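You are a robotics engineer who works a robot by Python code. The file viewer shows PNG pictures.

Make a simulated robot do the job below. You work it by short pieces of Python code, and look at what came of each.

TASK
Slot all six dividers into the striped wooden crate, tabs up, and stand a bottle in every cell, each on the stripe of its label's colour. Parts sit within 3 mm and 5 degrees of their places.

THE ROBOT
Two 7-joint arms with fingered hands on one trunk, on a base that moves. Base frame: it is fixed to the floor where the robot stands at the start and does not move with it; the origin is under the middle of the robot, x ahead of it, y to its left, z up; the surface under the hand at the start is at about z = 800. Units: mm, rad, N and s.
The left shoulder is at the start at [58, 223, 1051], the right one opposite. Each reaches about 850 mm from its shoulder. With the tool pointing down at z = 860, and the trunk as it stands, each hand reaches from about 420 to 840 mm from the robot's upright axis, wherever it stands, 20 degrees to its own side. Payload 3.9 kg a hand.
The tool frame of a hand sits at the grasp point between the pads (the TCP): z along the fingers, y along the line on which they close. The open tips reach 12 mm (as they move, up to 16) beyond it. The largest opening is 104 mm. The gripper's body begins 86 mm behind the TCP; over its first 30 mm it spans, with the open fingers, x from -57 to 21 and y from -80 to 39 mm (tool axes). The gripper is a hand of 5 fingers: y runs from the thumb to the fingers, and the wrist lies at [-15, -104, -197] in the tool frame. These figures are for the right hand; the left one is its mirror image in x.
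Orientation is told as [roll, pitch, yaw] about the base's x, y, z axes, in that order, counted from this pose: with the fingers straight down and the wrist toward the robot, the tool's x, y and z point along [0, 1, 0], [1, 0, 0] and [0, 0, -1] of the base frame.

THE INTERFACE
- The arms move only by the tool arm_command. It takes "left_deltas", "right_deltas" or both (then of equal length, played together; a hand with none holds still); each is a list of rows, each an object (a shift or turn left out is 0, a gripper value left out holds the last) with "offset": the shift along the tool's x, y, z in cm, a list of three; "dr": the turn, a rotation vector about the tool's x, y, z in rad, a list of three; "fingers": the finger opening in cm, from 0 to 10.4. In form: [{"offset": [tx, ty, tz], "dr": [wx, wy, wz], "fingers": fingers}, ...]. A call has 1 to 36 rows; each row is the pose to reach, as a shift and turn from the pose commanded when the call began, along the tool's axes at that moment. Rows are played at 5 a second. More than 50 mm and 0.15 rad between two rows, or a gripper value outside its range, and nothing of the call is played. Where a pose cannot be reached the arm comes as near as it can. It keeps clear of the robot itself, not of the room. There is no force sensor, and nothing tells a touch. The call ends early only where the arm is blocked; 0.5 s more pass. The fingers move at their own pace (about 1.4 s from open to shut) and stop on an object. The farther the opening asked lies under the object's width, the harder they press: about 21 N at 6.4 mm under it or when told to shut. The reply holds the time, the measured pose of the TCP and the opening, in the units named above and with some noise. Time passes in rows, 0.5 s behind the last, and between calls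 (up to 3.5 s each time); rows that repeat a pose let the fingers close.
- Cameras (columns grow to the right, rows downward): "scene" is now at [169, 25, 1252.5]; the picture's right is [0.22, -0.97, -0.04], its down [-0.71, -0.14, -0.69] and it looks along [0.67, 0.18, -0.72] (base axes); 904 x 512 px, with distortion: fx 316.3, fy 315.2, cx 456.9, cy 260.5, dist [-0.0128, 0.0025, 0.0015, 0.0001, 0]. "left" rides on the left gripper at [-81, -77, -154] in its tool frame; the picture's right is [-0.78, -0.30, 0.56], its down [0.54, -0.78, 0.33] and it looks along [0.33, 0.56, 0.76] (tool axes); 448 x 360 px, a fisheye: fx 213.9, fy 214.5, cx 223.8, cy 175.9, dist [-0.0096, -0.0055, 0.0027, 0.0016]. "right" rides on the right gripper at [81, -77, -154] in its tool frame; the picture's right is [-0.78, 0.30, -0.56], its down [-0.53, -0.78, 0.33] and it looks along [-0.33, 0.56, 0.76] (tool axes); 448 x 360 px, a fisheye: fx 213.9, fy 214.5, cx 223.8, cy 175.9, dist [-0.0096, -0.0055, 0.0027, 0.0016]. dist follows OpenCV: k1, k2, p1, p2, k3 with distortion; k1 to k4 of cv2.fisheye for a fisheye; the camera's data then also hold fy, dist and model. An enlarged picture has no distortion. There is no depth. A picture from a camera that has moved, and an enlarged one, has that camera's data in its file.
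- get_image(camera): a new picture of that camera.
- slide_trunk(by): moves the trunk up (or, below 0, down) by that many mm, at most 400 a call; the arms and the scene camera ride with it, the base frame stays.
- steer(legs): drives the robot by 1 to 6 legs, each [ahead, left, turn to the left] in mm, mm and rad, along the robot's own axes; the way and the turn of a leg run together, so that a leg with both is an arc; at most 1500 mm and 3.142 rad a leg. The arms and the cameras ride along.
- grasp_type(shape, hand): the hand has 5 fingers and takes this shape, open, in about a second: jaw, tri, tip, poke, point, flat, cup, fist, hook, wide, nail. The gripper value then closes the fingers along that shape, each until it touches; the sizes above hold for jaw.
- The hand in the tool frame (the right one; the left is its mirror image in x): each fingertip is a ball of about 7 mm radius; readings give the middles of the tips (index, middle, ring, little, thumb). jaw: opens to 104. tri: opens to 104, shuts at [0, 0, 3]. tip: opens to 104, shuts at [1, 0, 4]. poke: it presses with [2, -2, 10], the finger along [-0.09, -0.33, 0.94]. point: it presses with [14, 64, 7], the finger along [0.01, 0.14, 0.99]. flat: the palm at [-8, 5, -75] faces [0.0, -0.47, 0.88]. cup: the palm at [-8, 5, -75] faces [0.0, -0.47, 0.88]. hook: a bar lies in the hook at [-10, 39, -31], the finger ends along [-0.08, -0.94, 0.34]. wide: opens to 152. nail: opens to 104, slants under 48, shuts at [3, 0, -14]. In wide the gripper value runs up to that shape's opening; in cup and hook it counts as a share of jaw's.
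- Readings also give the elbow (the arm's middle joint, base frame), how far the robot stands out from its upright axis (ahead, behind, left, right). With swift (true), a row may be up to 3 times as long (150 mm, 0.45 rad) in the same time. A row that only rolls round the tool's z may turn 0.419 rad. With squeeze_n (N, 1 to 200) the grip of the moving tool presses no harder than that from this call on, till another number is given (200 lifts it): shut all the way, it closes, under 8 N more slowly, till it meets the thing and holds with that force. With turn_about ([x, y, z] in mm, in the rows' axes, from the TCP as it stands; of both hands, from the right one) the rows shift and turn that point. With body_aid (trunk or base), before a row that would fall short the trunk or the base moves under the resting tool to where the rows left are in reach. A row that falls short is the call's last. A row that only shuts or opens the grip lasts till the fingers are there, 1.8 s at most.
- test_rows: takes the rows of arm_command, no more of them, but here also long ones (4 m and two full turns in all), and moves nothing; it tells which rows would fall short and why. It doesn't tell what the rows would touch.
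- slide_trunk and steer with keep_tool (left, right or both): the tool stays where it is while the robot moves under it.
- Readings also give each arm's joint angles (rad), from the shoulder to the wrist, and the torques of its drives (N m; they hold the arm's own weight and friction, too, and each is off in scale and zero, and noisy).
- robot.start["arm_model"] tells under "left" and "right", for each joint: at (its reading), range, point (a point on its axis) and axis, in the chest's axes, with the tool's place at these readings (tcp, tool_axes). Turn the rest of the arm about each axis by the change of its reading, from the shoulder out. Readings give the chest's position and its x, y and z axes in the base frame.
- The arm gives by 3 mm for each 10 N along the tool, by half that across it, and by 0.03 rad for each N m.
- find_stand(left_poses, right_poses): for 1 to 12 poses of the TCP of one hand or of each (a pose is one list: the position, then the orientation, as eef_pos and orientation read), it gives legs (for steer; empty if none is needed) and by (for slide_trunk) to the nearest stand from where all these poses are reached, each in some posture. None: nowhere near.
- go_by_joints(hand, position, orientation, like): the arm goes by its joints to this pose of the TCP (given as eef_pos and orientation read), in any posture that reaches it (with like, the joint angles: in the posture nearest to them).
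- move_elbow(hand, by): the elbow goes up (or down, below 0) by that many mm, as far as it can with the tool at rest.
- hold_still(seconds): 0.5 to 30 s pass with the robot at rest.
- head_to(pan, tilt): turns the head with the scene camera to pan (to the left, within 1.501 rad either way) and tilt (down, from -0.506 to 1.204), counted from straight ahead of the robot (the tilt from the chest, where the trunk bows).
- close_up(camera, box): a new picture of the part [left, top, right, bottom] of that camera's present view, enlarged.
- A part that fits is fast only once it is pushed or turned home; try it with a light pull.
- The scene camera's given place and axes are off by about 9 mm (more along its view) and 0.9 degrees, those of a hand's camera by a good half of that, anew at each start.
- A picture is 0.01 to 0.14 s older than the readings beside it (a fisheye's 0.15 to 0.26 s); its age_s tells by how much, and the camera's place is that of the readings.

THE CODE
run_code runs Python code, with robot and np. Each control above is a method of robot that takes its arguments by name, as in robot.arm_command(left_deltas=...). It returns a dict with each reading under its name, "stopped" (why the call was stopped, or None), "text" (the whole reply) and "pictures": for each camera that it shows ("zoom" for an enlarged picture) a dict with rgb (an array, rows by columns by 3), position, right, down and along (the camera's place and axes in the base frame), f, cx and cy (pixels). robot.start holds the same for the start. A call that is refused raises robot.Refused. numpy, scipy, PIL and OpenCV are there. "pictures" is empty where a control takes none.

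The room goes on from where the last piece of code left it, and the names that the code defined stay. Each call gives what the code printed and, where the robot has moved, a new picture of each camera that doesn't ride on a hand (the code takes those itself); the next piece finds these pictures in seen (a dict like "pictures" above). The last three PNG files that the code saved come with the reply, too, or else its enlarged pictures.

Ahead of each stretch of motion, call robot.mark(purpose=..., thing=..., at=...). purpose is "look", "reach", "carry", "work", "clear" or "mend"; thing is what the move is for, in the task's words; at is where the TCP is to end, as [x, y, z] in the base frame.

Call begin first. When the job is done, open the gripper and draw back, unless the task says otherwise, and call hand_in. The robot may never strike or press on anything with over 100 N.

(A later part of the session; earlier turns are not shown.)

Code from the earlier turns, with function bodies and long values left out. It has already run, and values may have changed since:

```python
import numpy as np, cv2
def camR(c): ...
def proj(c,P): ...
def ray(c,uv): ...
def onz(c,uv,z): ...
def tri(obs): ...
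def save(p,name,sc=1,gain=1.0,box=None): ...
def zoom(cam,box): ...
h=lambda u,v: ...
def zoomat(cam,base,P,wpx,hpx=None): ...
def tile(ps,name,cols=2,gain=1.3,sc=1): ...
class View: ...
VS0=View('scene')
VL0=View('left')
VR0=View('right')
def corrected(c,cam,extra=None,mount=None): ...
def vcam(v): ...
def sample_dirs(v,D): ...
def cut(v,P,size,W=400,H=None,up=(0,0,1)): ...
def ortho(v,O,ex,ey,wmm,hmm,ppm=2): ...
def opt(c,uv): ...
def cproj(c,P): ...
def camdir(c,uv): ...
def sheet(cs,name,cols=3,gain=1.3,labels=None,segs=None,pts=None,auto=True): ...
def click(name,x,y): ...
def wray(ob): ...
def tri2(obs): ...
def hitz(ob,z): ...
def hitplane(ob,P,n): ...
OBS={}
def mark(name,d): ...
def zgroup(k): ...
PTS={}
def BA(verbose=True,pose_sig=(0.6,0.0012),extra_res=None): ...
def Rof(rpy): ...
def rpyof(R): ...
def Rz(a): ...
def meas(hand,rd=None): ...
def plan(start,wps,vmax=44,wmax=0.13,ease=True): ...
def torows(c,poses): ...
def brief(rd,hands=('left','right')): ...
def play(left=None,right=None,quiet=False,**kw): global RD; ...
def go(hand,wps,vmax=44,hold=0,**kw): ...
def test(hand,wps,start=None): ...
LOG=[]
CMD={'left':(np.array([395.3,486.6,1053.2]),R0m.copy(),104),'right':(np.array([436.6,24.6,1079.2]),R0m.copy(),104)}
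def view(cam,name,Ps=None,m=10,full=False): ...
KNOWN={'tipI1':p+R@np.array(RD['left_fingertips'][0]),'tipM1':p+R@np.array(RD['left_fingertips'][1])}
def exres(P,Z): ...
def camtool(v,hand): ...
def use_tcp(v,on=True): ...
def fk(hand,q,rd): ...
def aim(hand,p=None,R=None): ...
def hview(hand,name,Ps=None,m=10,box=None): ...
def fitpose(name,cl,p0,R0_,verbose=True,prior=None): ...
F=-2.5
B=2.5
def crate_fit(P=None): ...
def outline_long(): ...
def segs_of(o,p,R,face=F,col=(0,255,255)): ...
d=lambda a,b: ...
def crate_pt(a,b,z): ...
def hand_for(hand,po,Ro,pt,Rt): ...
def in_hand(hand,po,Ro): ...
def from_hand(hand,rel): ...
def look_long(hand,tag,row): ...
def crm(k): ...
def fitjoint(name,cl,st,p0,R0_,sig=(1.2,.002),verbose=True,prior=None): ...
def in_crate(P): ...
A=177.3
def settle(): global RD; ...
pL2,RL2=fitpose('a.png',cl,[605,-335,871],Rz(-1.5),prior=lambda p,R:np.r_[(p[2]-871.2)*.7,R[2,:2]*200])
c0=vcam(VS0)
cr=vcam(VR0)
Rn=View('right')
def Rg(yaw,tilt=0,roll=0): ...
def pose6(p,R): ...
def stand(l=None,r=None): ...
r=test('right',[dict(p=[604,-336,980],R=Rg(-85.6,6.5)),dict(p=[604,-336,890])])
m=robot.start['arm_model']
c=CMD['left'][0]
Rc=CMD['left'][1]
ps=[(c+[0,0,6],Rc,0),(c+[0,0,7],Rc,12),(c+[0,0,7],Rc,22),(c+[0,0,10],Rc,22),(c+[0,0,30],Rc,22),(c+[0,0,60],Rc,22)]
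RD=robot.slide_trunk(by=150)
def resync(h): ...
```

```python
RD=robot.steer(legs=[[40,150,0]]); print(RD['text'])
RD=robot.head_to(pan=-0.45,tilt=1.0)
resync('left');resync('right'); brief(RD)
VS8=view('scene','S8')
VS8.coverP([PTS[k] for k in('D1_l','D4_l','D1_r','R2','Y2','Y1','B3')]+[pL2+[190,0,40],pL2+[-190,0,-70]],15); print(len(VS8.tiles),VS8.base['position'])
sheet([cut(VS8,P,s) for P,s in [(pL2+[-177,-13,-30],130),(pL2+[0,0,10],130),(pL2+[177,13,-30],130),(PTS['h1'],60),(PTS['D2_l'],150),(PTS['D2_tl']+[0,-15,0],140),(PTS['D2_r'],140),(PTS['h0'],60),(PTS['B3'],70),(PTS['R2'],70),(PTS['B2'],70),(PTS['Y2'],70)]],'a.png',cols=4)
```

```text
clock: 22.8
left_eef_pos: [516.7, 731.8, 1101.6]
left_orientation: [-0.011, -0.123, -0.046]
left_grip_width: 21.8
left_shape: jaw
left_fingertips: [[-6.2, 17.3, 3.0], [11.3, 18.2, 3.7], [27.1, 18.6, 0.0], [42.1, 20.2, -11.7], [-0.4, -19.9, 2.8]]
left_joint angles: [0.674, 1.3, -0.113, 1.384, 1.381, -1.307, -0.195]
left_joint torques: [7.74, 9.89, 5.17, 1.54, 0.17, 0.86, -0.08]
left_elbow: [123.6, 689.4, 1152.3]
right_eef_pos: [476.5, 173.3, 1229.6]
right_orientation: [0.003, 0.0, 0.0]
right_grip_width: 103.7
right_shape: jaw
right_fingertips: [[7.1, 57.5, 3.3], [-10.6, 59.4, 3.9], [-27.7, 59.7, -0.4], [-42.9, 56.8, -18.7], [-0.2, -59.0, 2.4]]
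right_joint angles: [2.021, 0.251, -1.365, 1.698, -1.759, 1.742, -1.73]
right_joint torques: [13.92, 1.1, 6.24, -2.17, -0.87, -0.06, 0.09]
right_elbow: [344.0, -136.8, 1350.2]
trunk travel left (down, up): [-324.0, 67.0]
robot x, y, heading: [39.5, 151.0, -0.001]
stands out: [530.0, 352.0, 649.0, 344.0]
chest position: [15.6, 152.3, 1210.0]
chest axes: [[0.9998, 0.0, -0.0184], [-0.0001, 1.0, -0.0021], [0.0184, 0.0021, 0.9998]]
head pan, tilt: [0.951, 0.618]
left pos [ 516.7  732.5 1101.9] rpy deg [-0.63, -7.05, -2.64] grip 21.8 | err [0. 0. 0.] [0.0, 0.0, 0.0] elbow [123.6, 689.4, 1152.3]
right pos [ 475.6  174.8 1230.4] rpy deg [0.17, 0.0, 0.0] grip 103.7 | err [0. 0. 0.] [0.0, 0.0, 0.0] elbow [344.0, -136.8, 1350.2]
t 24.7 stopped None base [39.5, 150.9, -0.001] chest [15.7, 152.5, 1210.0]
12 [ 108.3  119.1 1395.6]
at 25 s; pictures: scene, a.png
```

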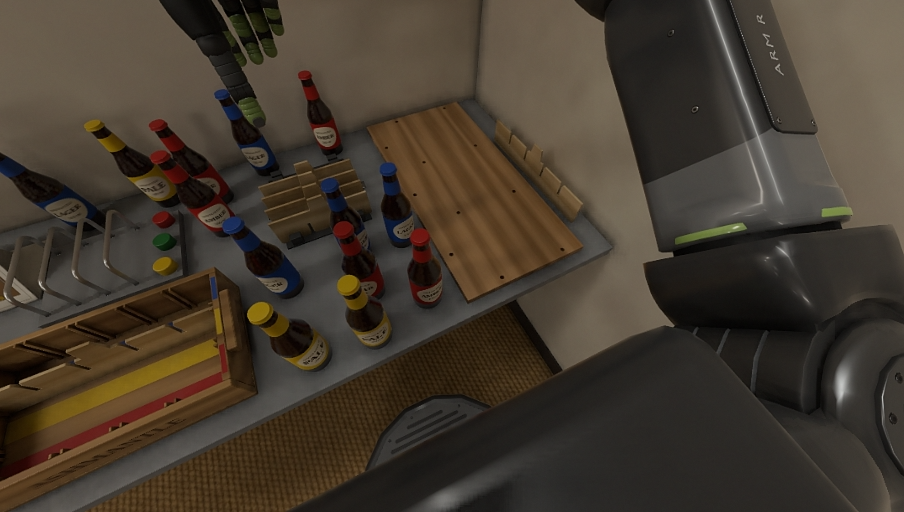

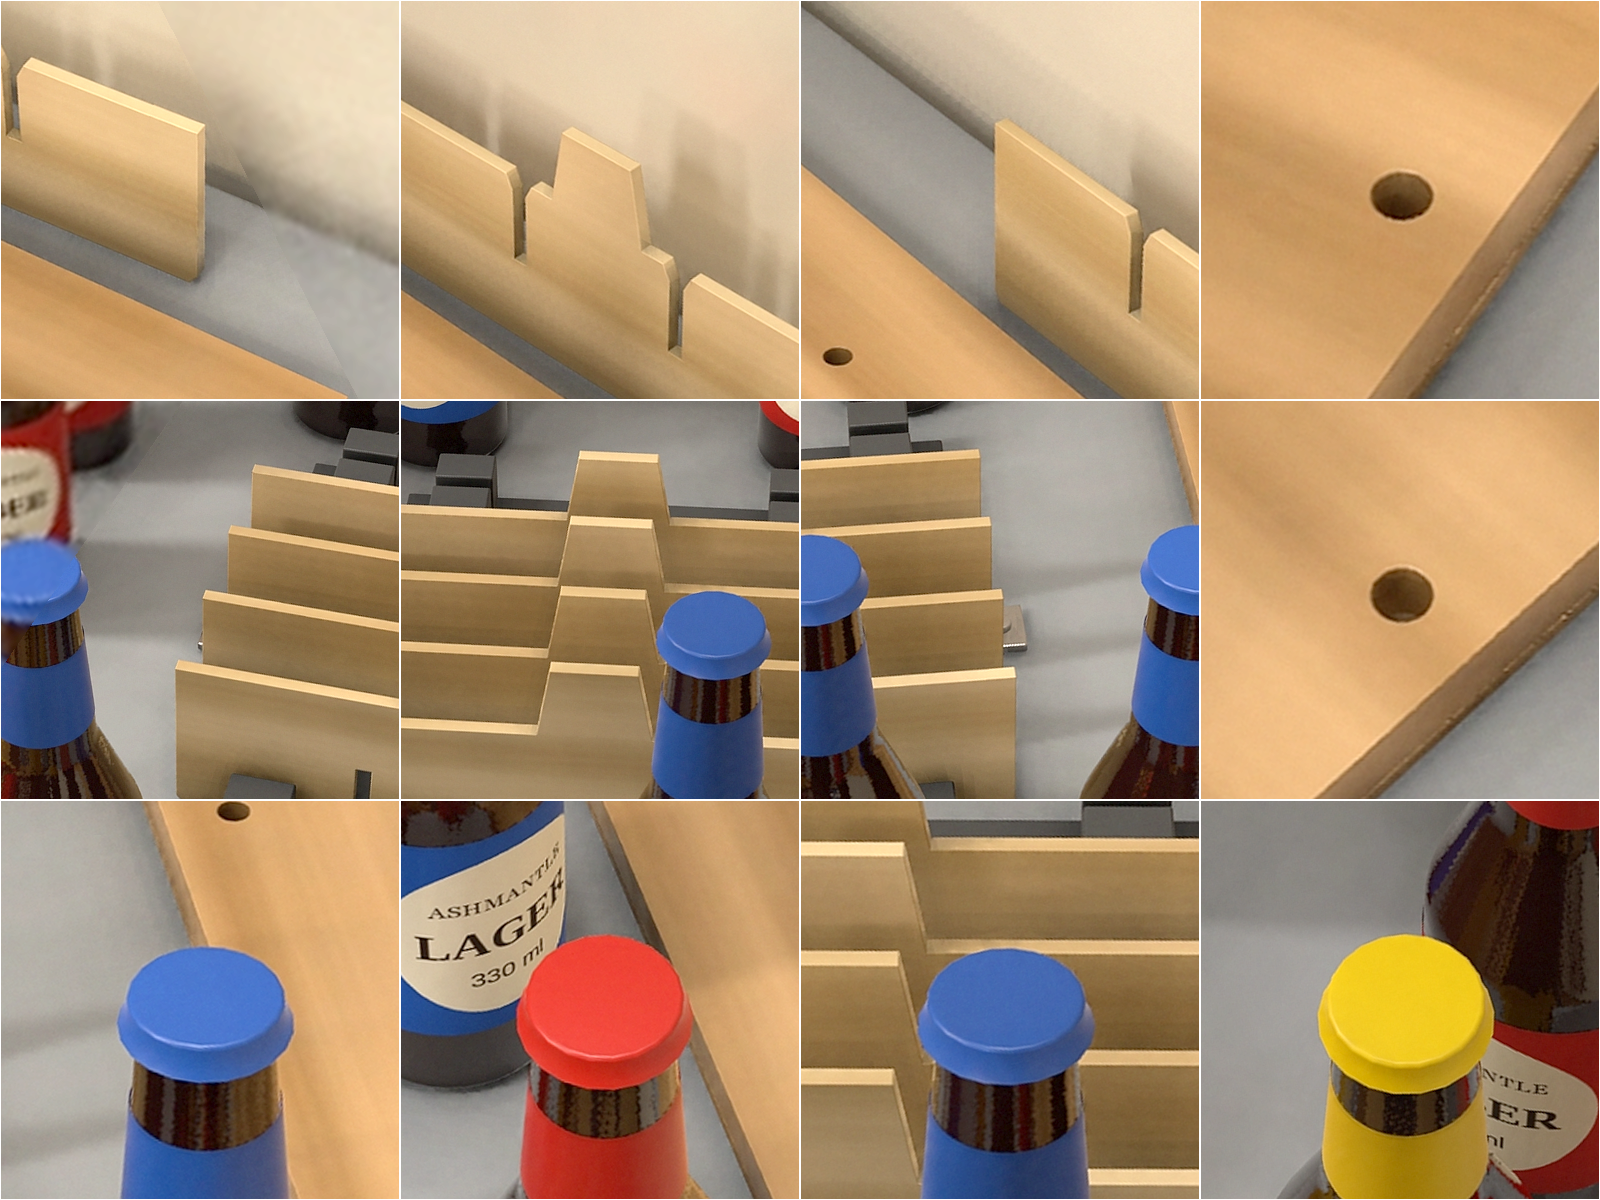

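```python
mark('a.png',{'L2_n':[(197,133)],'h1':[(1402,196)],'h0':[(1402,594)],'D1_l':[(176,669)],'D2_l':[(204,599)],'D3_l':[(229,533)],'D4_l':[(253,472)],
'D1_tl':[(549,673)],'D1_tr':[(640,676)],'D2_tl':[(559,597)],'D2_tr':[(646,600)],'D3_tl':[(570,526)],'D3_tr':[(653,529)],'D4_tl':[(579,460)],'D4_tr':[(658,462)],
'D1_r':[(1015,679)],'D2_r':[(1002,599)],'D3_r':[(991,526)],'D4_r':[(979,457)],'B3':[(205,998)],'R2':[(604,997)],'B2':[(1006,998)],'Y2':[(1406,998)]})
OBS['D3_tl']=[o for o in OBS['D3_tl'] if o[0] is not VL0]
BA(False,extra_res=exres);CR=crate_fit();print(VS8.extra)
cl=[((F,-A,0),[(197,133)]),((B,-A,0),[(205,124)]),((F,-111.8,0),[(24,67)]),((F,15,30),[(562,134)]),((F,-15,30),[(631,173)]),((B,-15,30),[(641,165)]),((F,-20,0),[(641,250)]),((F,A,0),[(995,124)]),((F,111.8,0),[(1126,217)])]
pL2,RL2=fitpose('a.png',cl,pL2,RL2,prior=lambda p,R:np.r_[(p[2]-871.2)*.7,R[2,:2]*200])
DC={}
for i in '1234':
    u=PTS['D%s_l'%i]-PTS['D%s_r'%i];yaw=np.arctan2(-u[0],u[1]);DC[i]=((PTS['D%s_l'%i]+PTS['D%s_r'%i])/2+Rz(yaw)@[2.5,0,0],yaw)
    print(i,np.linalg.norm(u),np.degrees(yaw),DC[i][0],(PTS['D%s_tl'%i]+PTS['D%s_tr'%i])/2)
def stretch(start,wps,N,vmax=44,wmax=.13):
    lo,hi=0.02,1.0
    ps=plan(start,wps,vmax,wmax)
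    if len(ps)>=N: return ps
    for it in range(14):
        k=(lo+hi)/2
        q=plan(start,[dict(w,v=w.get('v',vmax)*k) for w in wps],vmax*k,wmax*k)
        if len(q)>N: lo=k
        else: hi=k; ps=q
        if len(q)==N: break
    return ps
def both(wl,wr,vmax=44,**kw):
    N=max(len(plan(CMD['left'],wl,vmax)),len(plan(CMD['right'],wr,vmax)))
    return play(left=stretch(CMD['left'],wl,N,vmax),right=stretch(CMD['right'],wr,N,vmax),**kw)
def testp(hand,ps):
    for i in range(0,len(ps),36):
        r=robot.test_rows(**{hand+'_deltas':torows(CMD[hand],ps[i:i+36])}); print(hand,len(ps),r['text'].split('\n'+hand+' fingertips')[0])
wr=[dict(p=[540,-120,1170],R=Rg(-50,3),f=50,r=100),dict(p=[604,-325,1030],R=Rg(-85.6,6.5),f=20,r=50),dict(p=[606,-334,935],v=30)]
wl=[dict(p=[600,330,1110],R=Rg(2.9,0),r=100),dict(p=[648,193,1060],r=50,f=20),dict(p=[648,192,940],v=30)]
testp('right',plan(CMD['right'],wr+[dict(p=[606,-336,890])]));testp('left',plan(CMD['left'],wl+[dict(p=[648,192,895])]))
```

```text
rms 0.36 bad [('cr_Rb_bi', 'S0', np.float64(1.1)), ('D4_l', 'S1', np.float64(1.1))]
scene [-1.2 -1.2 -7.4] [0.21, -0.04, -1.31] sd [0.7 0.9 1. ] [0.04, 0.08, 0.08]
left [-0.2  5.7 -8.4] [0.27, 0.42, -0.22] sd [1.  0.9 1.1] [0.08, 0.08, 0.09]
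right [0.9 0.  4. ] [-0.18, 0.12, 0.11] sd [1.1 0.9 1.1] [0.1, 0.09, 0.1]
{'board': np.float64(819.3), 'cap': np.float64(1014.9), 'dtab': np.float64(905.0), 'dtop': np.float64(875.7), 'knob': np.float64(836.7), 'ltab': np.float64(901.2), 'rim': np.float64(885.6)}
crate [439.1 583.6] 3.06 [70.8, 25.02, 180.31, 187.74] maxres 0.5
[-0.1  0.2 -0.1 -0.  -0.  -0. ]
fit p [ 603.7 -336.4  871. ] rpy [0.01, -0.02, -85.62] sd [0.4 0.4 0.4] [0.09, 0.07, 0.08] res [0.3, 0.2, 0.6, 0.3, 0.6, 0.2, 0.6, 0.1, 0.2]
1 212.7617107882481 2.7798796986115706 [647.8 193.1 875.7] [645.7 192.7 904.9]
2 212.7112288612116 3.0259108440726967 [687.4 195.2 875.7] [685.5 195.  905. ]
3 212.68548582710244 3.111907369010903 [727.2 197.3 875.7] [725.3 196.9 905. ]
4 212.07186317945744 3.3757199709357613 [767.  199.3 875.8] [765.9 199.4 904.9]
right 18 every row is in reach
left 19 left hand would fall short: row 13, 14, 15, 16, 17, 18, 19 (row 13: the arm would meet the other arm; short by 5.0 mm and 0.0 rad; another posture of the arm reaches the last pose; with body_aid the robot looks for a place from which the rows are in reach)
at 25 s; pictures: scene
```

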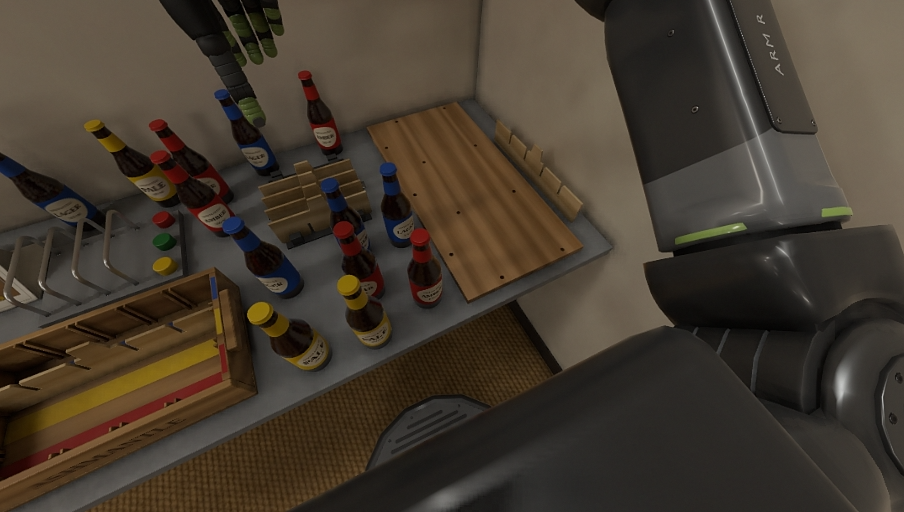

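```python
N=max(len(plan(CMD['left'],wl)),len(plan(CMD['right'],wr)))
pl,pr=stretch(CMD['left'],wl,N),stretch(CMD['right'],wr,N)
r=robot.test_rows(left_deltas=torows(CMD['left'],pl),right_deltas=torows(CMD['right'],pr)); print(N,len(pl),len(pr),r['text'])
if 'every row is in reach' in r['text']:
    robot.mark(purpose='reach',thing='second long divider (right hand) and first short divider (left hand)',at=[606,-336,890])
    play(left=pl,right=pr,quiet=True); settle(); brief(RD)
    print(RD['right_fingertips'],RD['left_fingertips'])
    tr=meas('right')[0];tl=meas('left')[0]
    Vr=hview('right','R9',[[tr,pL2+[0,0,-30]],[pL2+[-177,-13,0],pL2+[-177,-13,-70]],[pL2+[177,13,0]],[PTS['h1']]],20)
    Vl=hview('left','L9',[[tl,PTS['D1_l'],PTS['D4_l'],PTS['D4_tr']]],15)
    Vs=view('scene','S9',[[tr+[0,0,100],pL2+[0,0,-30]],[tl+[0,0,100],tl+[-120,-100,150],PTS['D1_r'],PTS['D1_l']]],15)
    sheet([cut(Vr,tr+[0,0,-20],130,500),cut(Vs,tr+[0,0,-10],130,500),cut(Vr,pL2+[-177,-13,-30],130,500),cut(Vl,tl+[0,0,-20],130,500),cut(Vs,tl+[-50,0,50],300,500),cut(Vl,PTS['D2_l'],150,500)],'a.png')
    save(Vr.base,'b.png',2)
```

```text
18 18 18 every row is in reach
left fingertips at the last pose, as now bent (base frame): [[666.0, 186.0, 935.0], [665.0, 203.0, 935.0], [664.0, 219.0, 939.0], [666.0, 235.0, 951.0], [628.0, 190.0, 936.0]]
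right fingertips at the last pose, as now bent (base frame): [[616.0, -393.0, 939.0], [599.0, -396.0, 939.0], [582.0, -397.0, 942.0], [567.0, -394.0, 961.0], [601.0, -278.0, 927.0]]
left pos [648.1 190.1 937.4] rpy deg [0.11, 0.11, 2.69] grip 20.7 | err [ 0.1 -1.9 -2.6] [0.11, 0.12, -0.21] elbow [343.0, 418.2, 1056.8]
right pos [ 604.  -336.2  936.9] rpy deg [0.06, -6.3, -85.49] grip 19.4 | err [-2.  -2.2  1.9] [0.2, -0.04, 0.12] elbow [303.7, -289.4, 1222.0]
t 30.0 stopped None base [39.5, 150.9, -0.001] chest [18.1, 147.5, 1210.7]
[[5.7, 16.3, 4.0], [-11.4, 17.3, 4.0], [-26.9, 18.0, 0.1], [-43.1, 19.5, -12.0], [-0.2, -18.4, 3.2]] [[-6.2, 17.3, 3.0], [10.7, 16.5, 3.8], [27.1, 18.6, 0.0], [43.0, 19.9, -12.5], [0.8, -17.9, 2.8]]
at 30 s; pictures: scene, a.png, b.png
```

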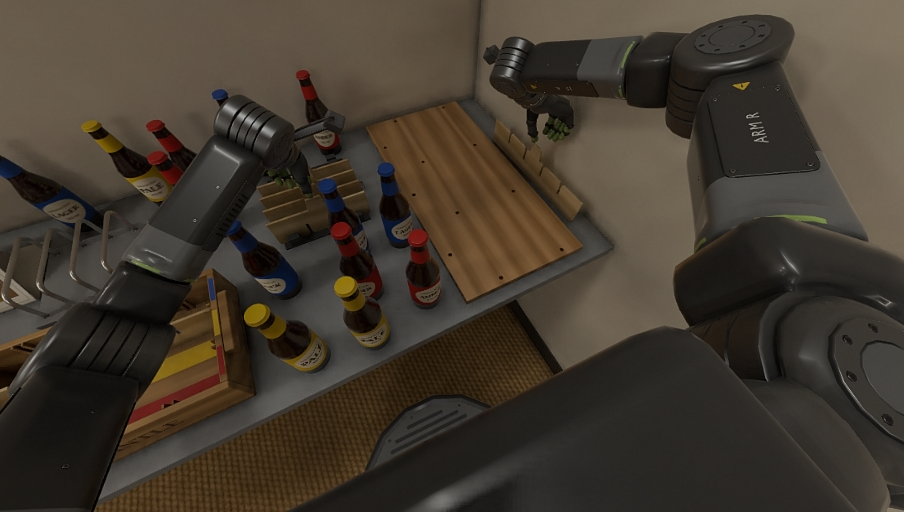

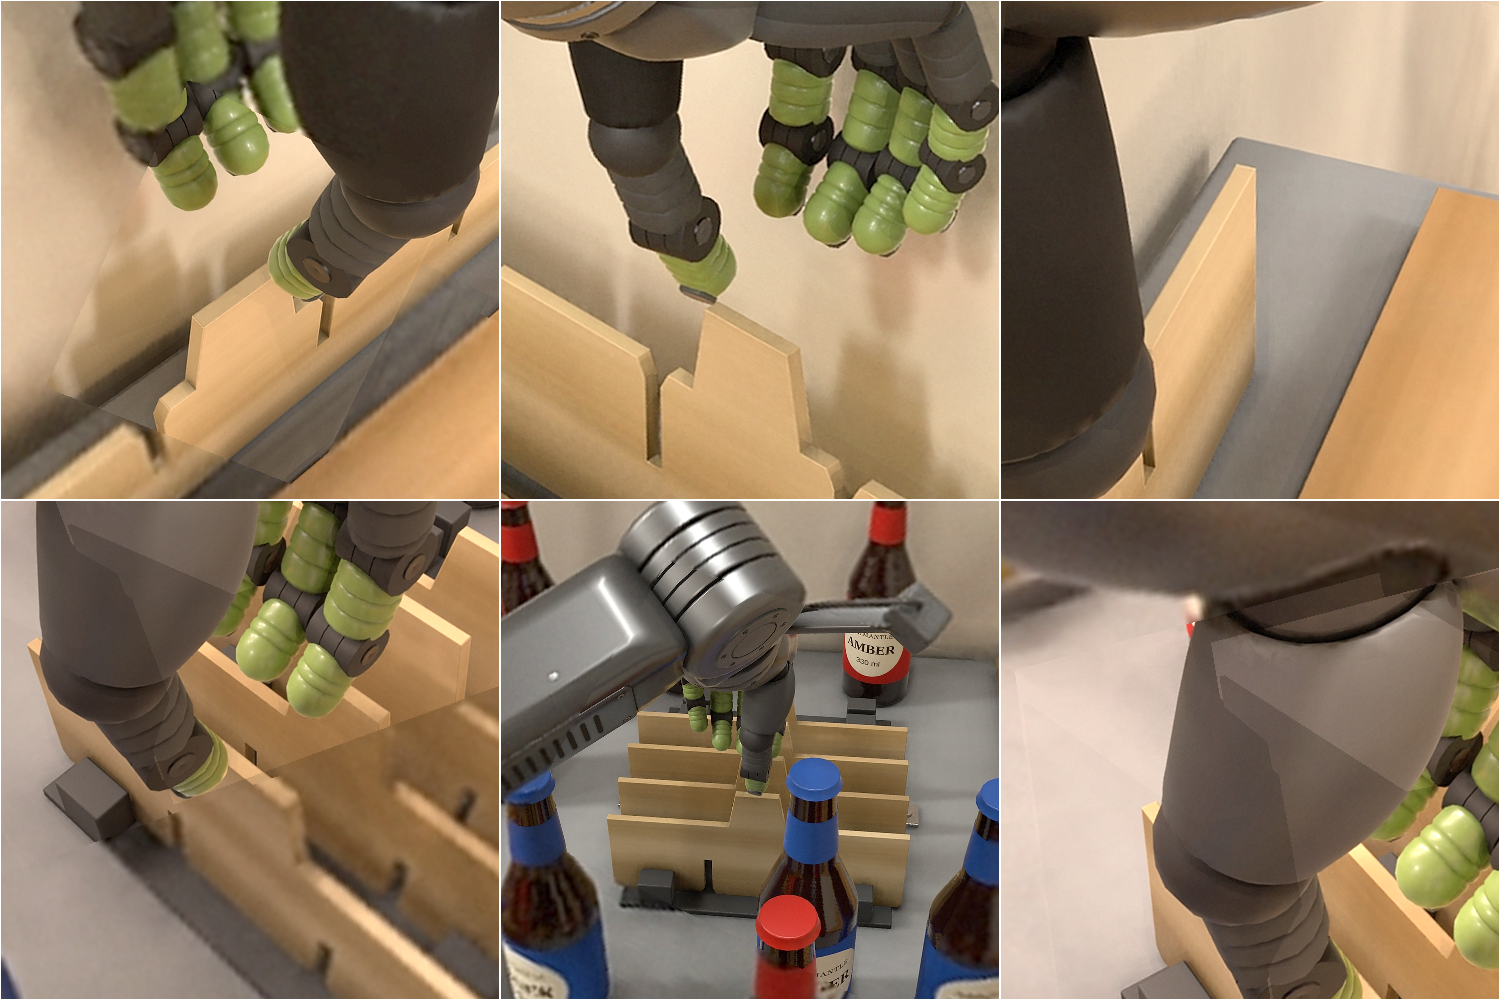

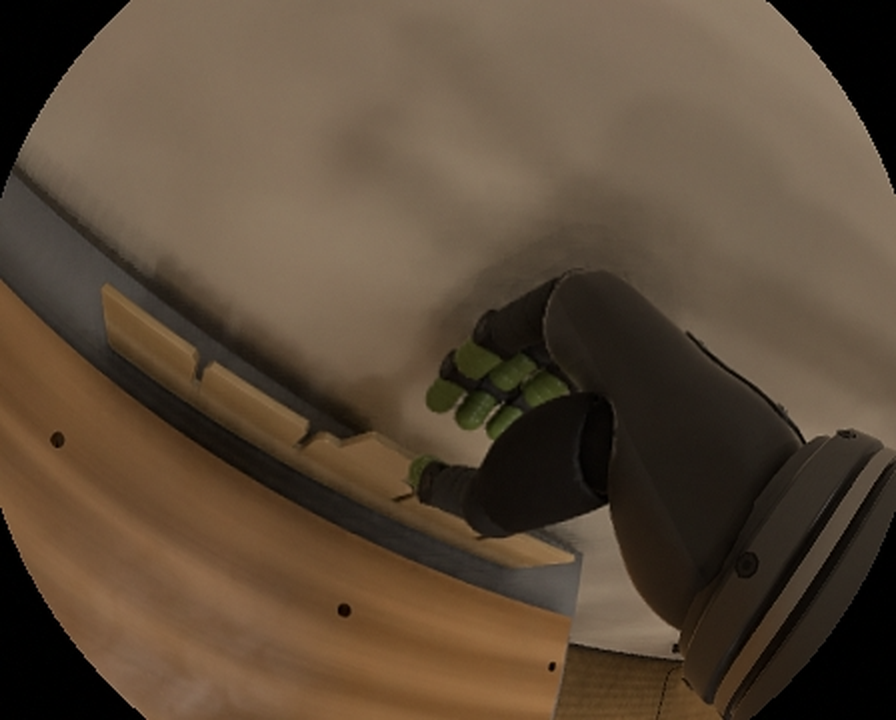

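```python
VR9,VS9,VL9=Vr,Vs,Vl
mark('a.png',{'tipI2':[(188,183),(780,192)],'tipM2':[(241,147),(830,220)],'L2_tab_ff':[(203,328),(705,311)],'L2_n':[(1256,168)],'L2_tb_f':[(196,390),(693,389)]})
p,R=meas('right');KNOWN['tipI2']=p+R@np.array(RD['right_fingertips'][0]);KNOWN['tipM2']=p+R@np.array(RD['right_fingertips'][1])
sheet([cut(Vr,PTS['h1'],60),cut(Vr,pL2+[177,13,-20],100),cut(VS8,pL2+[177,13,-20],100),cut(Vs,pL2+[177,13,-20],100),cut(Vs,PTS['D2_r'],140),cut(Vs,PTS['D2_l'],140)],'c.png')
```

```text
at 30 s; pictures: c.png
```

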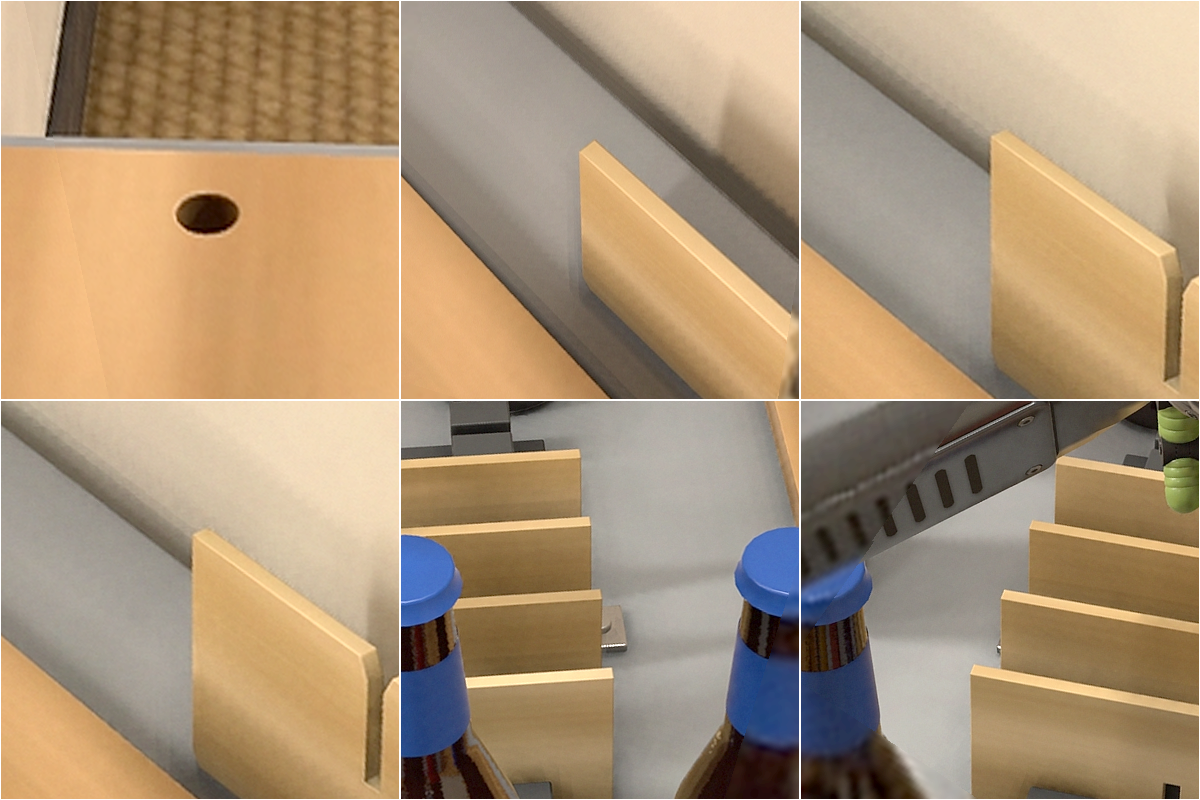

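```python
mark('c.png',{'h1':[(207,214)],'L2_f':[(580,151),(991,138),(193,537)],'D1_r':[(613,680)],'D2_r':[(602,600)],'D4_r':[(580,458)],'D1_l':[(971,674)],'D3_l':[(1030,528)]})
BA(False,extra_res=exres);CR=crate_fit()
print([(v.name,v.extra[:3].round(1).tolist(),np.degrees(v.extra[3:]).round(2).tolist()) for v in (VR0,VR9,VS8,VS9)])
for k in KNOWN: print(k,PTS[k]-KNOWN[k])
for k in ('L2_n','L2_f','L2_tab_ff','L2_tb_f','D1_l','D1_r'): print(k,PTS[k])
u=PTS['L2_f']-PTS['L2_n'];print(np.linalg.norm(u),np.degrees(np.arctan2(u[1],u[0])),(PTS['L2_f']+PTS['L2_n'])/2)
RD=robot.move_elbow(hand='left',by=90); brief(RD)
```

```text
rms 0.35 bad [('cr_Rb_bi', 'S0', np.float64(1.1)), ('D4_l', 'S1', np.float64(1.1))]
scene [-0.7 -1.1 -7.4] [0.23, -0.07, -1.39] sd [0.6 0.7 0.7] [0.04, 0.06, 0.06]
left [-0.4  5.9 -7.9] [0.25, 0.39, -0.29] sd [0.9 0.8 0.9] [0.07, 0.08, 0.08]
right [ 1.4 -0.2  4.9] [-0.11, 0.14, 0.05] sd [0.8 0.7 0.8] [0.08, 0.08, 0.08]
{'board': np.float64(818.6), 'cap': np.float64(1014.5), 'dtab': np.float64(904.4), 'dtop': np.float64(875.1), 'knob': np.float64(836.0), 'ltab': np.float64(900.4), 'rim': np.float64(884.9)}
crate [439.4 584.2] 3.14 [70.92, 25.06, 180.56, 187.99] maxres 0.48
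[('R0', [-0.2, -0.1, -0.3], [-0.02, -0.01, 0.02]), ('R9', [0.2, 0.1, 0.4], [0.02, 0.02, -0.02]), ('S8', [-0.2, -0.0, -0.0], [0.02, -0.01, -0.0]), ('S9', [-0.1, -0.2, -0.1], [0.03, -0.0, -0.06])]
tipI1 [ 0.3 -0.1 -0.5]
tipM1 [ 0.1 -1.1 -0.1]
tipI2 [0.4 0.2 0.5]
tipM2 [-0.4  0.6  0.3]
L2_n [ 428.2 -348.5  870.5]
L2_f [ 785.  -322.6  868.7]
L2_tab_ff [ 621.4 -334.1  900.4]
L2_tb_f [ 626.2 -333.4  870.9]
D1_l [641.1 299.7 875. ]
D1_r [651.7  86.8 875. ]
357.67468309728906 4.138503789967854 [ 606.6 -335.5  869.6]
left pos [648.1 190.2 937.4] rpy deg [0.11, 0.11, 2.69] grip 20.6 | err [ 0.1 -1.8 -2.6] [0.11, 0.12, -0.21] elbow [366.5, 452.6, 1148.8]
right pos [ 605.2 -335.6  935.9] rpy deg [0.06, -6.3, -85.49] grip 19.4 | err [-0.8 -1.6  0.9] [0.2, -0.04, 0.12] elbow [302.6, -288.4, 1224.0]
t 31.4 stopped None base [39.5, 150.9, -0.001] chest [17.5, 147.2, 1211.5]
at 31 s; pictures: scene
```

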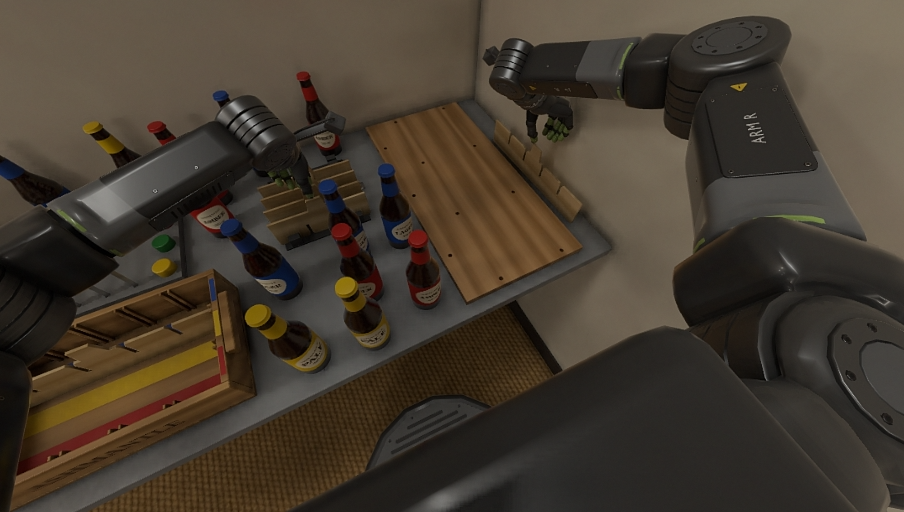

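```python
TL=np.array([648.9,191.3,894.5]);TR=np.array([608.5,-337.6,890])
al=aim('left',TL,Rg(2.85,0));ar=aim('right',TR,Rg(-85.8,6.5))
both([dict(p=al['p']+[0,0,22],R=al['R'],f=13,v=18),dict(p=al['p'],v=12)],[dict(p=ar['p']+[0,0,24],R=ar['R'],f=15,v=18),dict(p=ar['p'],v=12)])
el=meas('left')[0]-TL;er=meas('right')[0]-TR;print(el,er,RD['left_fingertips'],RD['right_fingertips'])
if max(np.abs(el).max(),np.abs(er).max())<3.5 and not RD['stopped']:
    cl_,cr_=CMD['left'],CMD['right']
    play(left=[(cl_[0]-el*.8,cl_[1],8),(cl_[0]-el*.8,cl_[1],0),(cl_[0]-el*.8,cl_[1],0)],right=[(cr_[0]-er*.8,cr_[1],10),(cr_[0]-er*.8,cr_[1],0),(cr_[0]-er*.8,cr_[1],0)])
    print(RD['left_fingertips'],RD['right_fingertips'])
tr=meas('right')[0];tl=meas('left')[0]
Vr=hview('right','Ra',[[tr]],25);Vl=hview('left','La',[[tl]],25)
Vs=view('scene','Sa',[[tr+[0,0,60],tr+[-180,0,-90],tr+[180,0,0]],[tl+[0,0,100],tl+[-120,-100,150],PTS['D1_r'],PTS['D1_l']]],15)
sheet([cut(Vr,tr,130,600),cut(Vs,tr,400,600),cut(Vl,tl,130,600),cut(Vs,tl+[-50,0,50],300,600)],'a.png',cols=2)
```

```text
left pos [647.7 192.6 894.9] rpy deg [-0.11, -0.23, 3.15] grip 13.1 | err [-1.1 -0.5 -2.2] [0.01, -0.11, 0.09] elbow [360.0, 444.9, 1125.2]
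right pos [ 608.6 -339.   889.4] rpy deg [-0.06, -6.42, -86.06] grip 12.9 | err [-0.7 -3.   0.3] [0.28, 0.02, -0.14] elbow [311.4, -278.3, 1197.1]
t 32.8 stopped None base [39.5, 150.9, -0.001] chest [17.8, 147.1, 1211.4]
[-1.2  1.3  0.4] [ 0.1 -1.4 -0.6] [[-7.2, 14.0, 4.8], [11.4, 13.4, 4.2], [27.5, 14.4, 0.0], [42.3, 15.8, -11.7], [-0.3, -14.4, 2.9]] [[6.3, 14.7, 3.7], [-10.9, 14.9, 3.8], [-26.8, 15.2, 0.1], [-42.9, 17.1, -11.2], [-0.4, -16.7, 3.9]]
left pos [648.8 191.2 896.4] rpy deg [-0.11, -0.23, 3.15] grip 1.8 | err [-1.  -0.9 -0.4] [0.01, -0.11, 0.09] elbow [362.2, 446.0, 1127.2]
right pos [ 607.7 -338.2  889.3] rpy deg [-0.06, -6.42, -86.06] grip 1.1 | err [-1.5 -3.3 -0.3] [0.28, 0.02, -0.14] elbow [311.4, -278.3, 1197.1]
t 34.6 stopped None base [39.5, 150.9, -0.001] chest [17.9, 147.1, 1211.4]
[[-4.9, 9.6, 3.4], [11.8, 8.8, 4.4], [27.3, 3.4, -0.4], [42.1, 5.5, -12.1], [0.1, -5.0, 1.4]] [[3.7, 8.0, 3.5], [-9.9, 7.8, 3.6], [-27.3, 2.5, -0.3], [-43.5, 3.9, -12.0], [-0.4, -5.2, 1.3]]
at 35 s; pictures: scene, a.png
```

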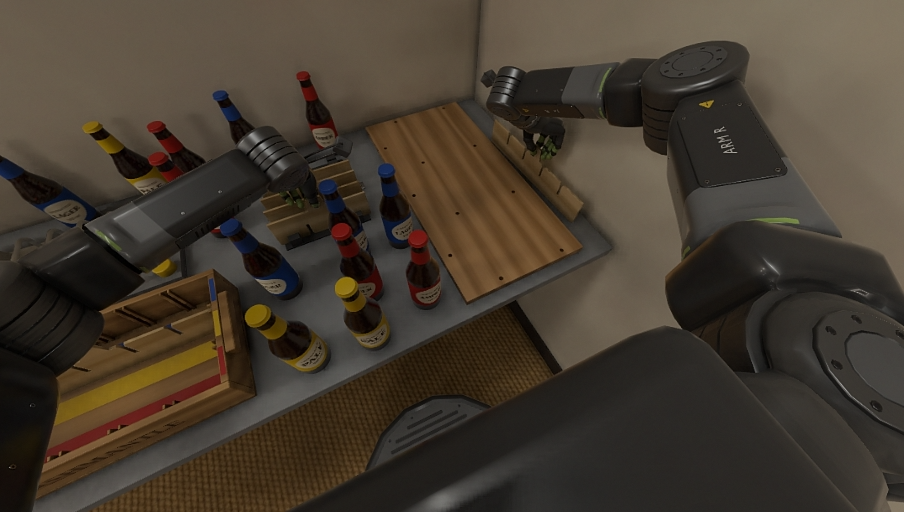

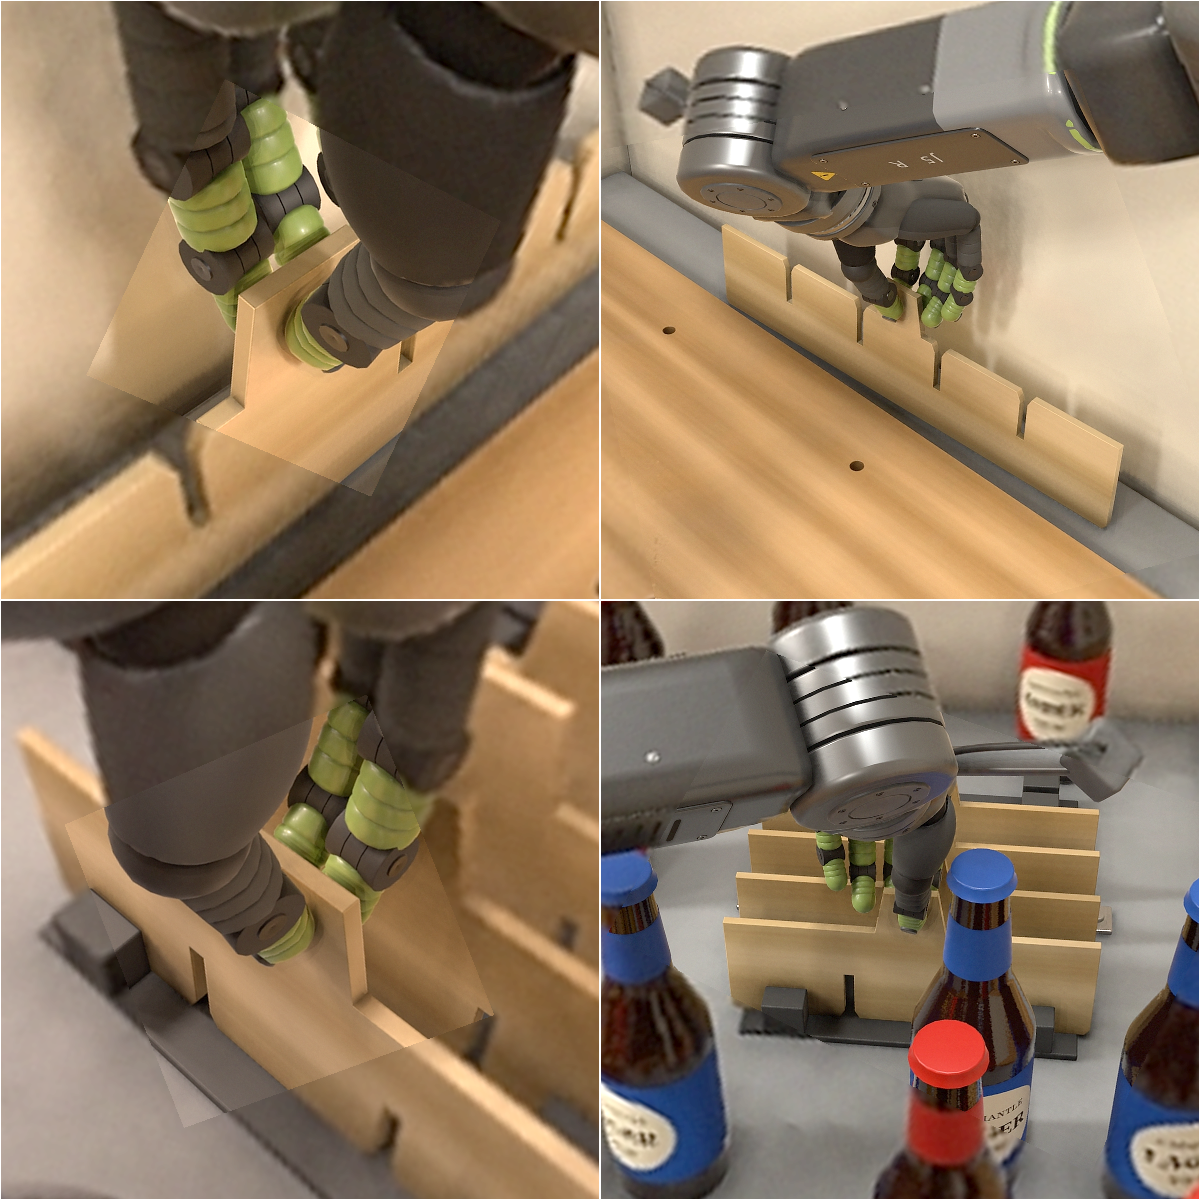

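```python
def shift_for(base):
    b=RD['robot x, y, heading']; Q=Rz(b[2]-(base[2] if len(base)>2 else 0))
    return lambda p,R:(np.array([b[0],b[1],0])+Q@(np.array(p,float)-[base[0],base[1],0]),Q@R)
def sim(L=None,Rr=None):
    kw={};n=max(len(L or []),len(Rr or []))
    for h,ps in(('left',L),('right',Rr)):
        if ps:
            ps=list(ps)+[ps[-1]]*(n-len(ps)); kw[h+'_deltas']=torows(CMD[h],[(np.array(p,float),R,CMD[h][2]) for p,R in ps])
    try: t=robot.test_rows(**kw)['text']
    except robot.Refused as e: t='REFUSED '+str(e)
    print('\n'.join(l for l in t.split('\n') if 'fingertips' not in l))
for C in [(70,490),(40,510),(20,540)]:
    T=shift_for(C);print(C)
    Rr=[([608,-325,1000],Rg(-85.8,6.5)),([540,-130,1140],Rg(-70,6.5)),T([404,582,1145],Rg(8.8,6.5)),T([404,582,1000],Rg(8.8,6.5)),T([404,582,895],Rg(8.8,6.5)),T([404,582,1000],Rg(8.8,6.5)),T([640,300,1120],Rg(3,0)),T([767,201,1100],Rg(3,0)),T([767,201,894],Rg(3,0))]
    L=[([649,191,1000],Rg(3,0)),([620,330,1145],Rg(-20,3)),T([470,880,1145],Rg(-92,6.5))];L+=[L[-1]]*4+[T([441,548,1020],Rg(-92,6.5)),T([441,548,895],Rg(-92,6.5))]
    sim(L,Rr)
```

```text
(70, 490)
every row is in reach
(40, 510)
right hand would fall short: row 8, 9 (row 8: joint 7 at its end (1 is at the shoulder); short by 11.0 mm and 0.0 rad; another posture of the arm reaches the last pose; with body_aid the robot looks for a place from which the rows are in reach)
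(20, 540)
right hand would fall short: row 8, 9 (row 8: joint 7 at its end (1 is at the shoulder); short by 44.0 mm and 0.0 rad; the last pose is in reach with the trunk moved by -200.0 mm; with body_aid the robot looks for a place from which the rows are in reach)
at 35 s; pictures: scene
```

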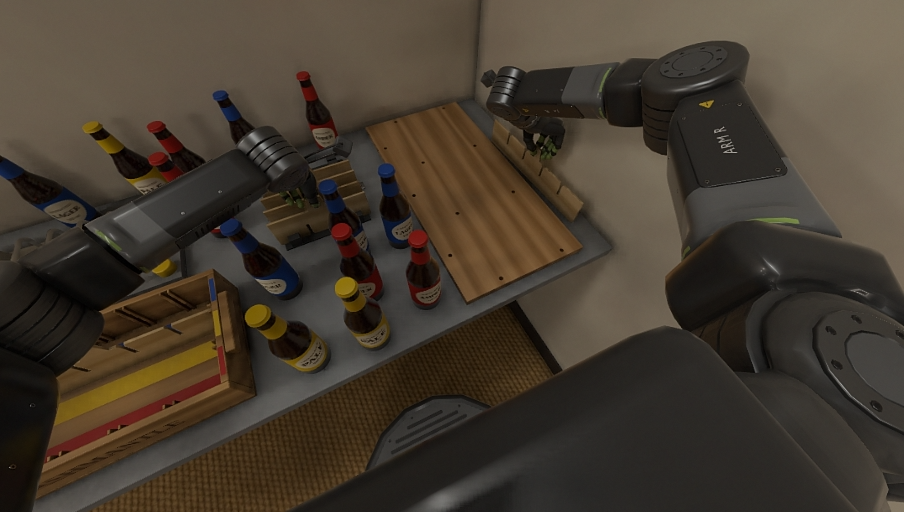

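```python
print(RD['left_joint angles'],RD['right_joint angles'])
cs_=vcam(Vs)
for z in (1200,1280,1330): print(onz(cs_,[(300,505),(670,325)],z))
T=shift_for((70,490))
for tgt in ([434,690,895],[437,619,895],[445,477,895]):
    Rr=[([608,-325,1000],Rg(-85.8,6.5)),([540,-130,1140],Rg(-70,6.5)),T([404,582,1145],Rg(8.8,6.5)),T([404,582,895],Rg(8.8,6.5)),T([404,582,1000],Rg(8.8,6.5)),T([640,300,1120],Rg(3,0)),T([767,201,1100],Rg(3,3)),T([767,201,894],Rg(3,3)),T([767,201,1130],Rg(3,3)),T(np.array(tgt)+[0,0,235],Rg(98.8,6.5)),T(tgt,Rg(98.8,6.5))]
    L=[([649,191,1000],Rg(3,0)),([620,330,1145],Rg(-20,3)),T([470,930,1145],Rg(-92,6.5))]
    sim(L,Rr)
```

```text
[1.314, 0.286, -1.508, 1.288, 0.719, -1.194, 1.204] [1.576, 0.723, -2.051, 1.082, -2.079, 1.412, -1.105]
[[ 120.   194.  1200. ]
 [ 115.4  -52.  1200. ]]
[[ 115.3  163.2 1280. ]
 [ 112.5   14.  1280. ]]
[[ 112.4  144.  1330. ]
 [ 110.7   55.2 1330. ]]
right hand would fall short: row 10, 11 (row 10: joint 3, 6 at its end (1 is at the shoulder); short by 359.0 mm and 2.793 rad; another posture of the arm reaches the last pose; with body_aid the robot looks for a place from which the rows are in reach)
right hand would fall short: row 10, 11 (row 10: joint 3, 6 at its end (1 is at the shoulder); short by 315.0 mm and 2.723 rad; another posture of the arm reaches the last pose; with body_aid the robot looks for a place from which the rows are in reach)
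right hand would fall short: row 10, 11 (row 10: joint 3, 6 at its end (1 is at the shoulder); short by 237.0 mm and 2.583 rad; another posture of the arm reaches the last pose; with body_aid the robot looks for a place from which the rows are in reach)
at 35 s; pictures: scene
```

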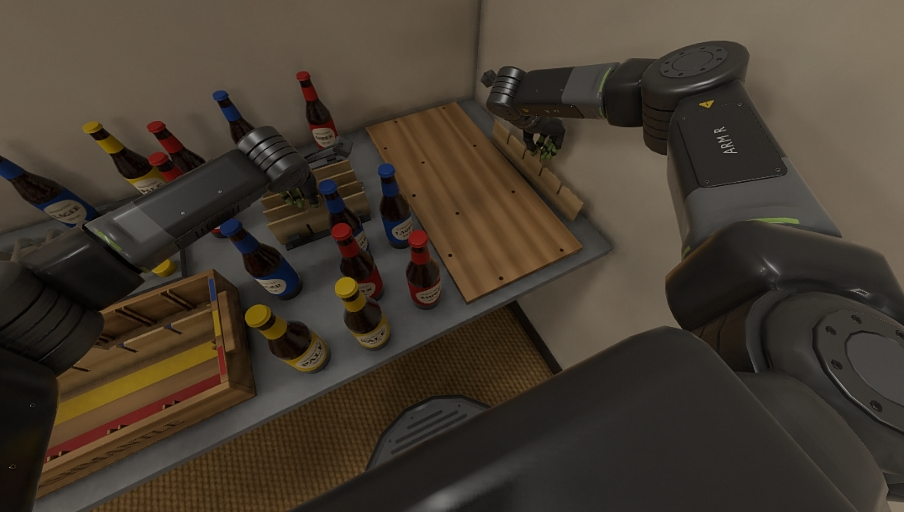

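```python
cl_,cr_=CMD['left'],CMD['right']
wl=[dict(p=cl_[0]+[0,0,35],v=14),dict(p=cl_[0]+[0,0,235],v=40,r=30),dict(p=[600,380,1150],R=Rg(-30,3),r=80),dict(p=[440,545,1150],R=Rg(-92,6.5))]
wr=[dict(p=cr_[0]+[0,4,35],v=14),dict(p=cr_[0]+[0,25,130],v=36,r=50),dict(p=[560,-170,1145],R=Rg(-72,6.5),r=80),dict(p=[374,243,1145],R=Rg(8.8,6.5))]
pl,pr=plan(cl_,wl,42),plan(cr_,wr,42);N=max(len(pl),len(pr));print(len(pl),len(pr))
pl+=[pl[-1]]*(N-len(pl));pr+=[pr[-1]]*(N-len(pr))
r=robot.test_rows(left_deltas=torows(cl_,pl),right_deltas=torows(cr_,pr)); print(r['text'])
if 'every row is in reach' in r['text']:
    robot.mark(purpose='carry',thing='second long divider (right hand) and first short divider (left hand)',at=[404,582,897])
    play(left=pl,right=pr)
    print(RD['left_joint angles'],RD['right_joint angles'],RD['left_fingertips'],RD['right_fingertips'])
    save(robot.get_image(camera='right')['pictures']['right'],'a.png',2);save(robot.get_image(camera='left')['pictures']['left'],'b.png',2)
```

```text
22 22
every row is in reach
left fingertips at the last pose, as now bent (base frame): [[434.0, 535.0, 1147.0], [451.0, 534.0, 1147.0], [466.0, 540.0, 1150.0], [482.0, 538.0, 1162.0], [440.0, 549.0, 1147.0]]
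right fingertips at the last pose, as now bent (base frame): [[381.0, 246.0, 1142.0], [383.0, 233.0, 1142.0], [379.0, 215.0, 1146.0], [382.0, 199.0, 1158.0], [367.0, 240.0, 1143.0]]
left pos [ 440.1  544.8 1148.8] rpy deg [-0.23, -6.42, -91.79] grip 1.8 | err [ 0.1 -0.2 -1.2] [0.09, 0.22, 0.19] elbow [186.2, 672.6, 1201.2]
right pos [ 372.6  241.8 1145.8] rpy deg [0.06, -6.53, 8.82] grip 0.1 | err [-1.4 -1.2  0.8] [0.06, -0.02, 0.03] elbow [328.3, -82.3, 1390.9]
t 40.4 stopped None base [39.5, 150.9, -0.001] chest [16.5, 151.1, 1212.0]
[1.414, 1.203, -0.909, 1.358, 2.187, -1.873, -1.196] [2.169, 0.084, -1.597, 2.058, -1.784, 1.515, -1.278] [[-0.7, 8.7, 3.5], [10.4, 8.4, 3.2], [27.3, 3.4, -0.4], [42.1, 5.5, -12.1], [1.1, -4.9, 1.5]] [[8.8, 5.6, 3.8], [-11.1, 6.4, 2.9], [-27.4, 3.2, 1.2], [-41.9, 5.0, -12.4], [-3.0, 0.7, -0.1]]
at 40 s; pictures: scene, a.png, b.png
```

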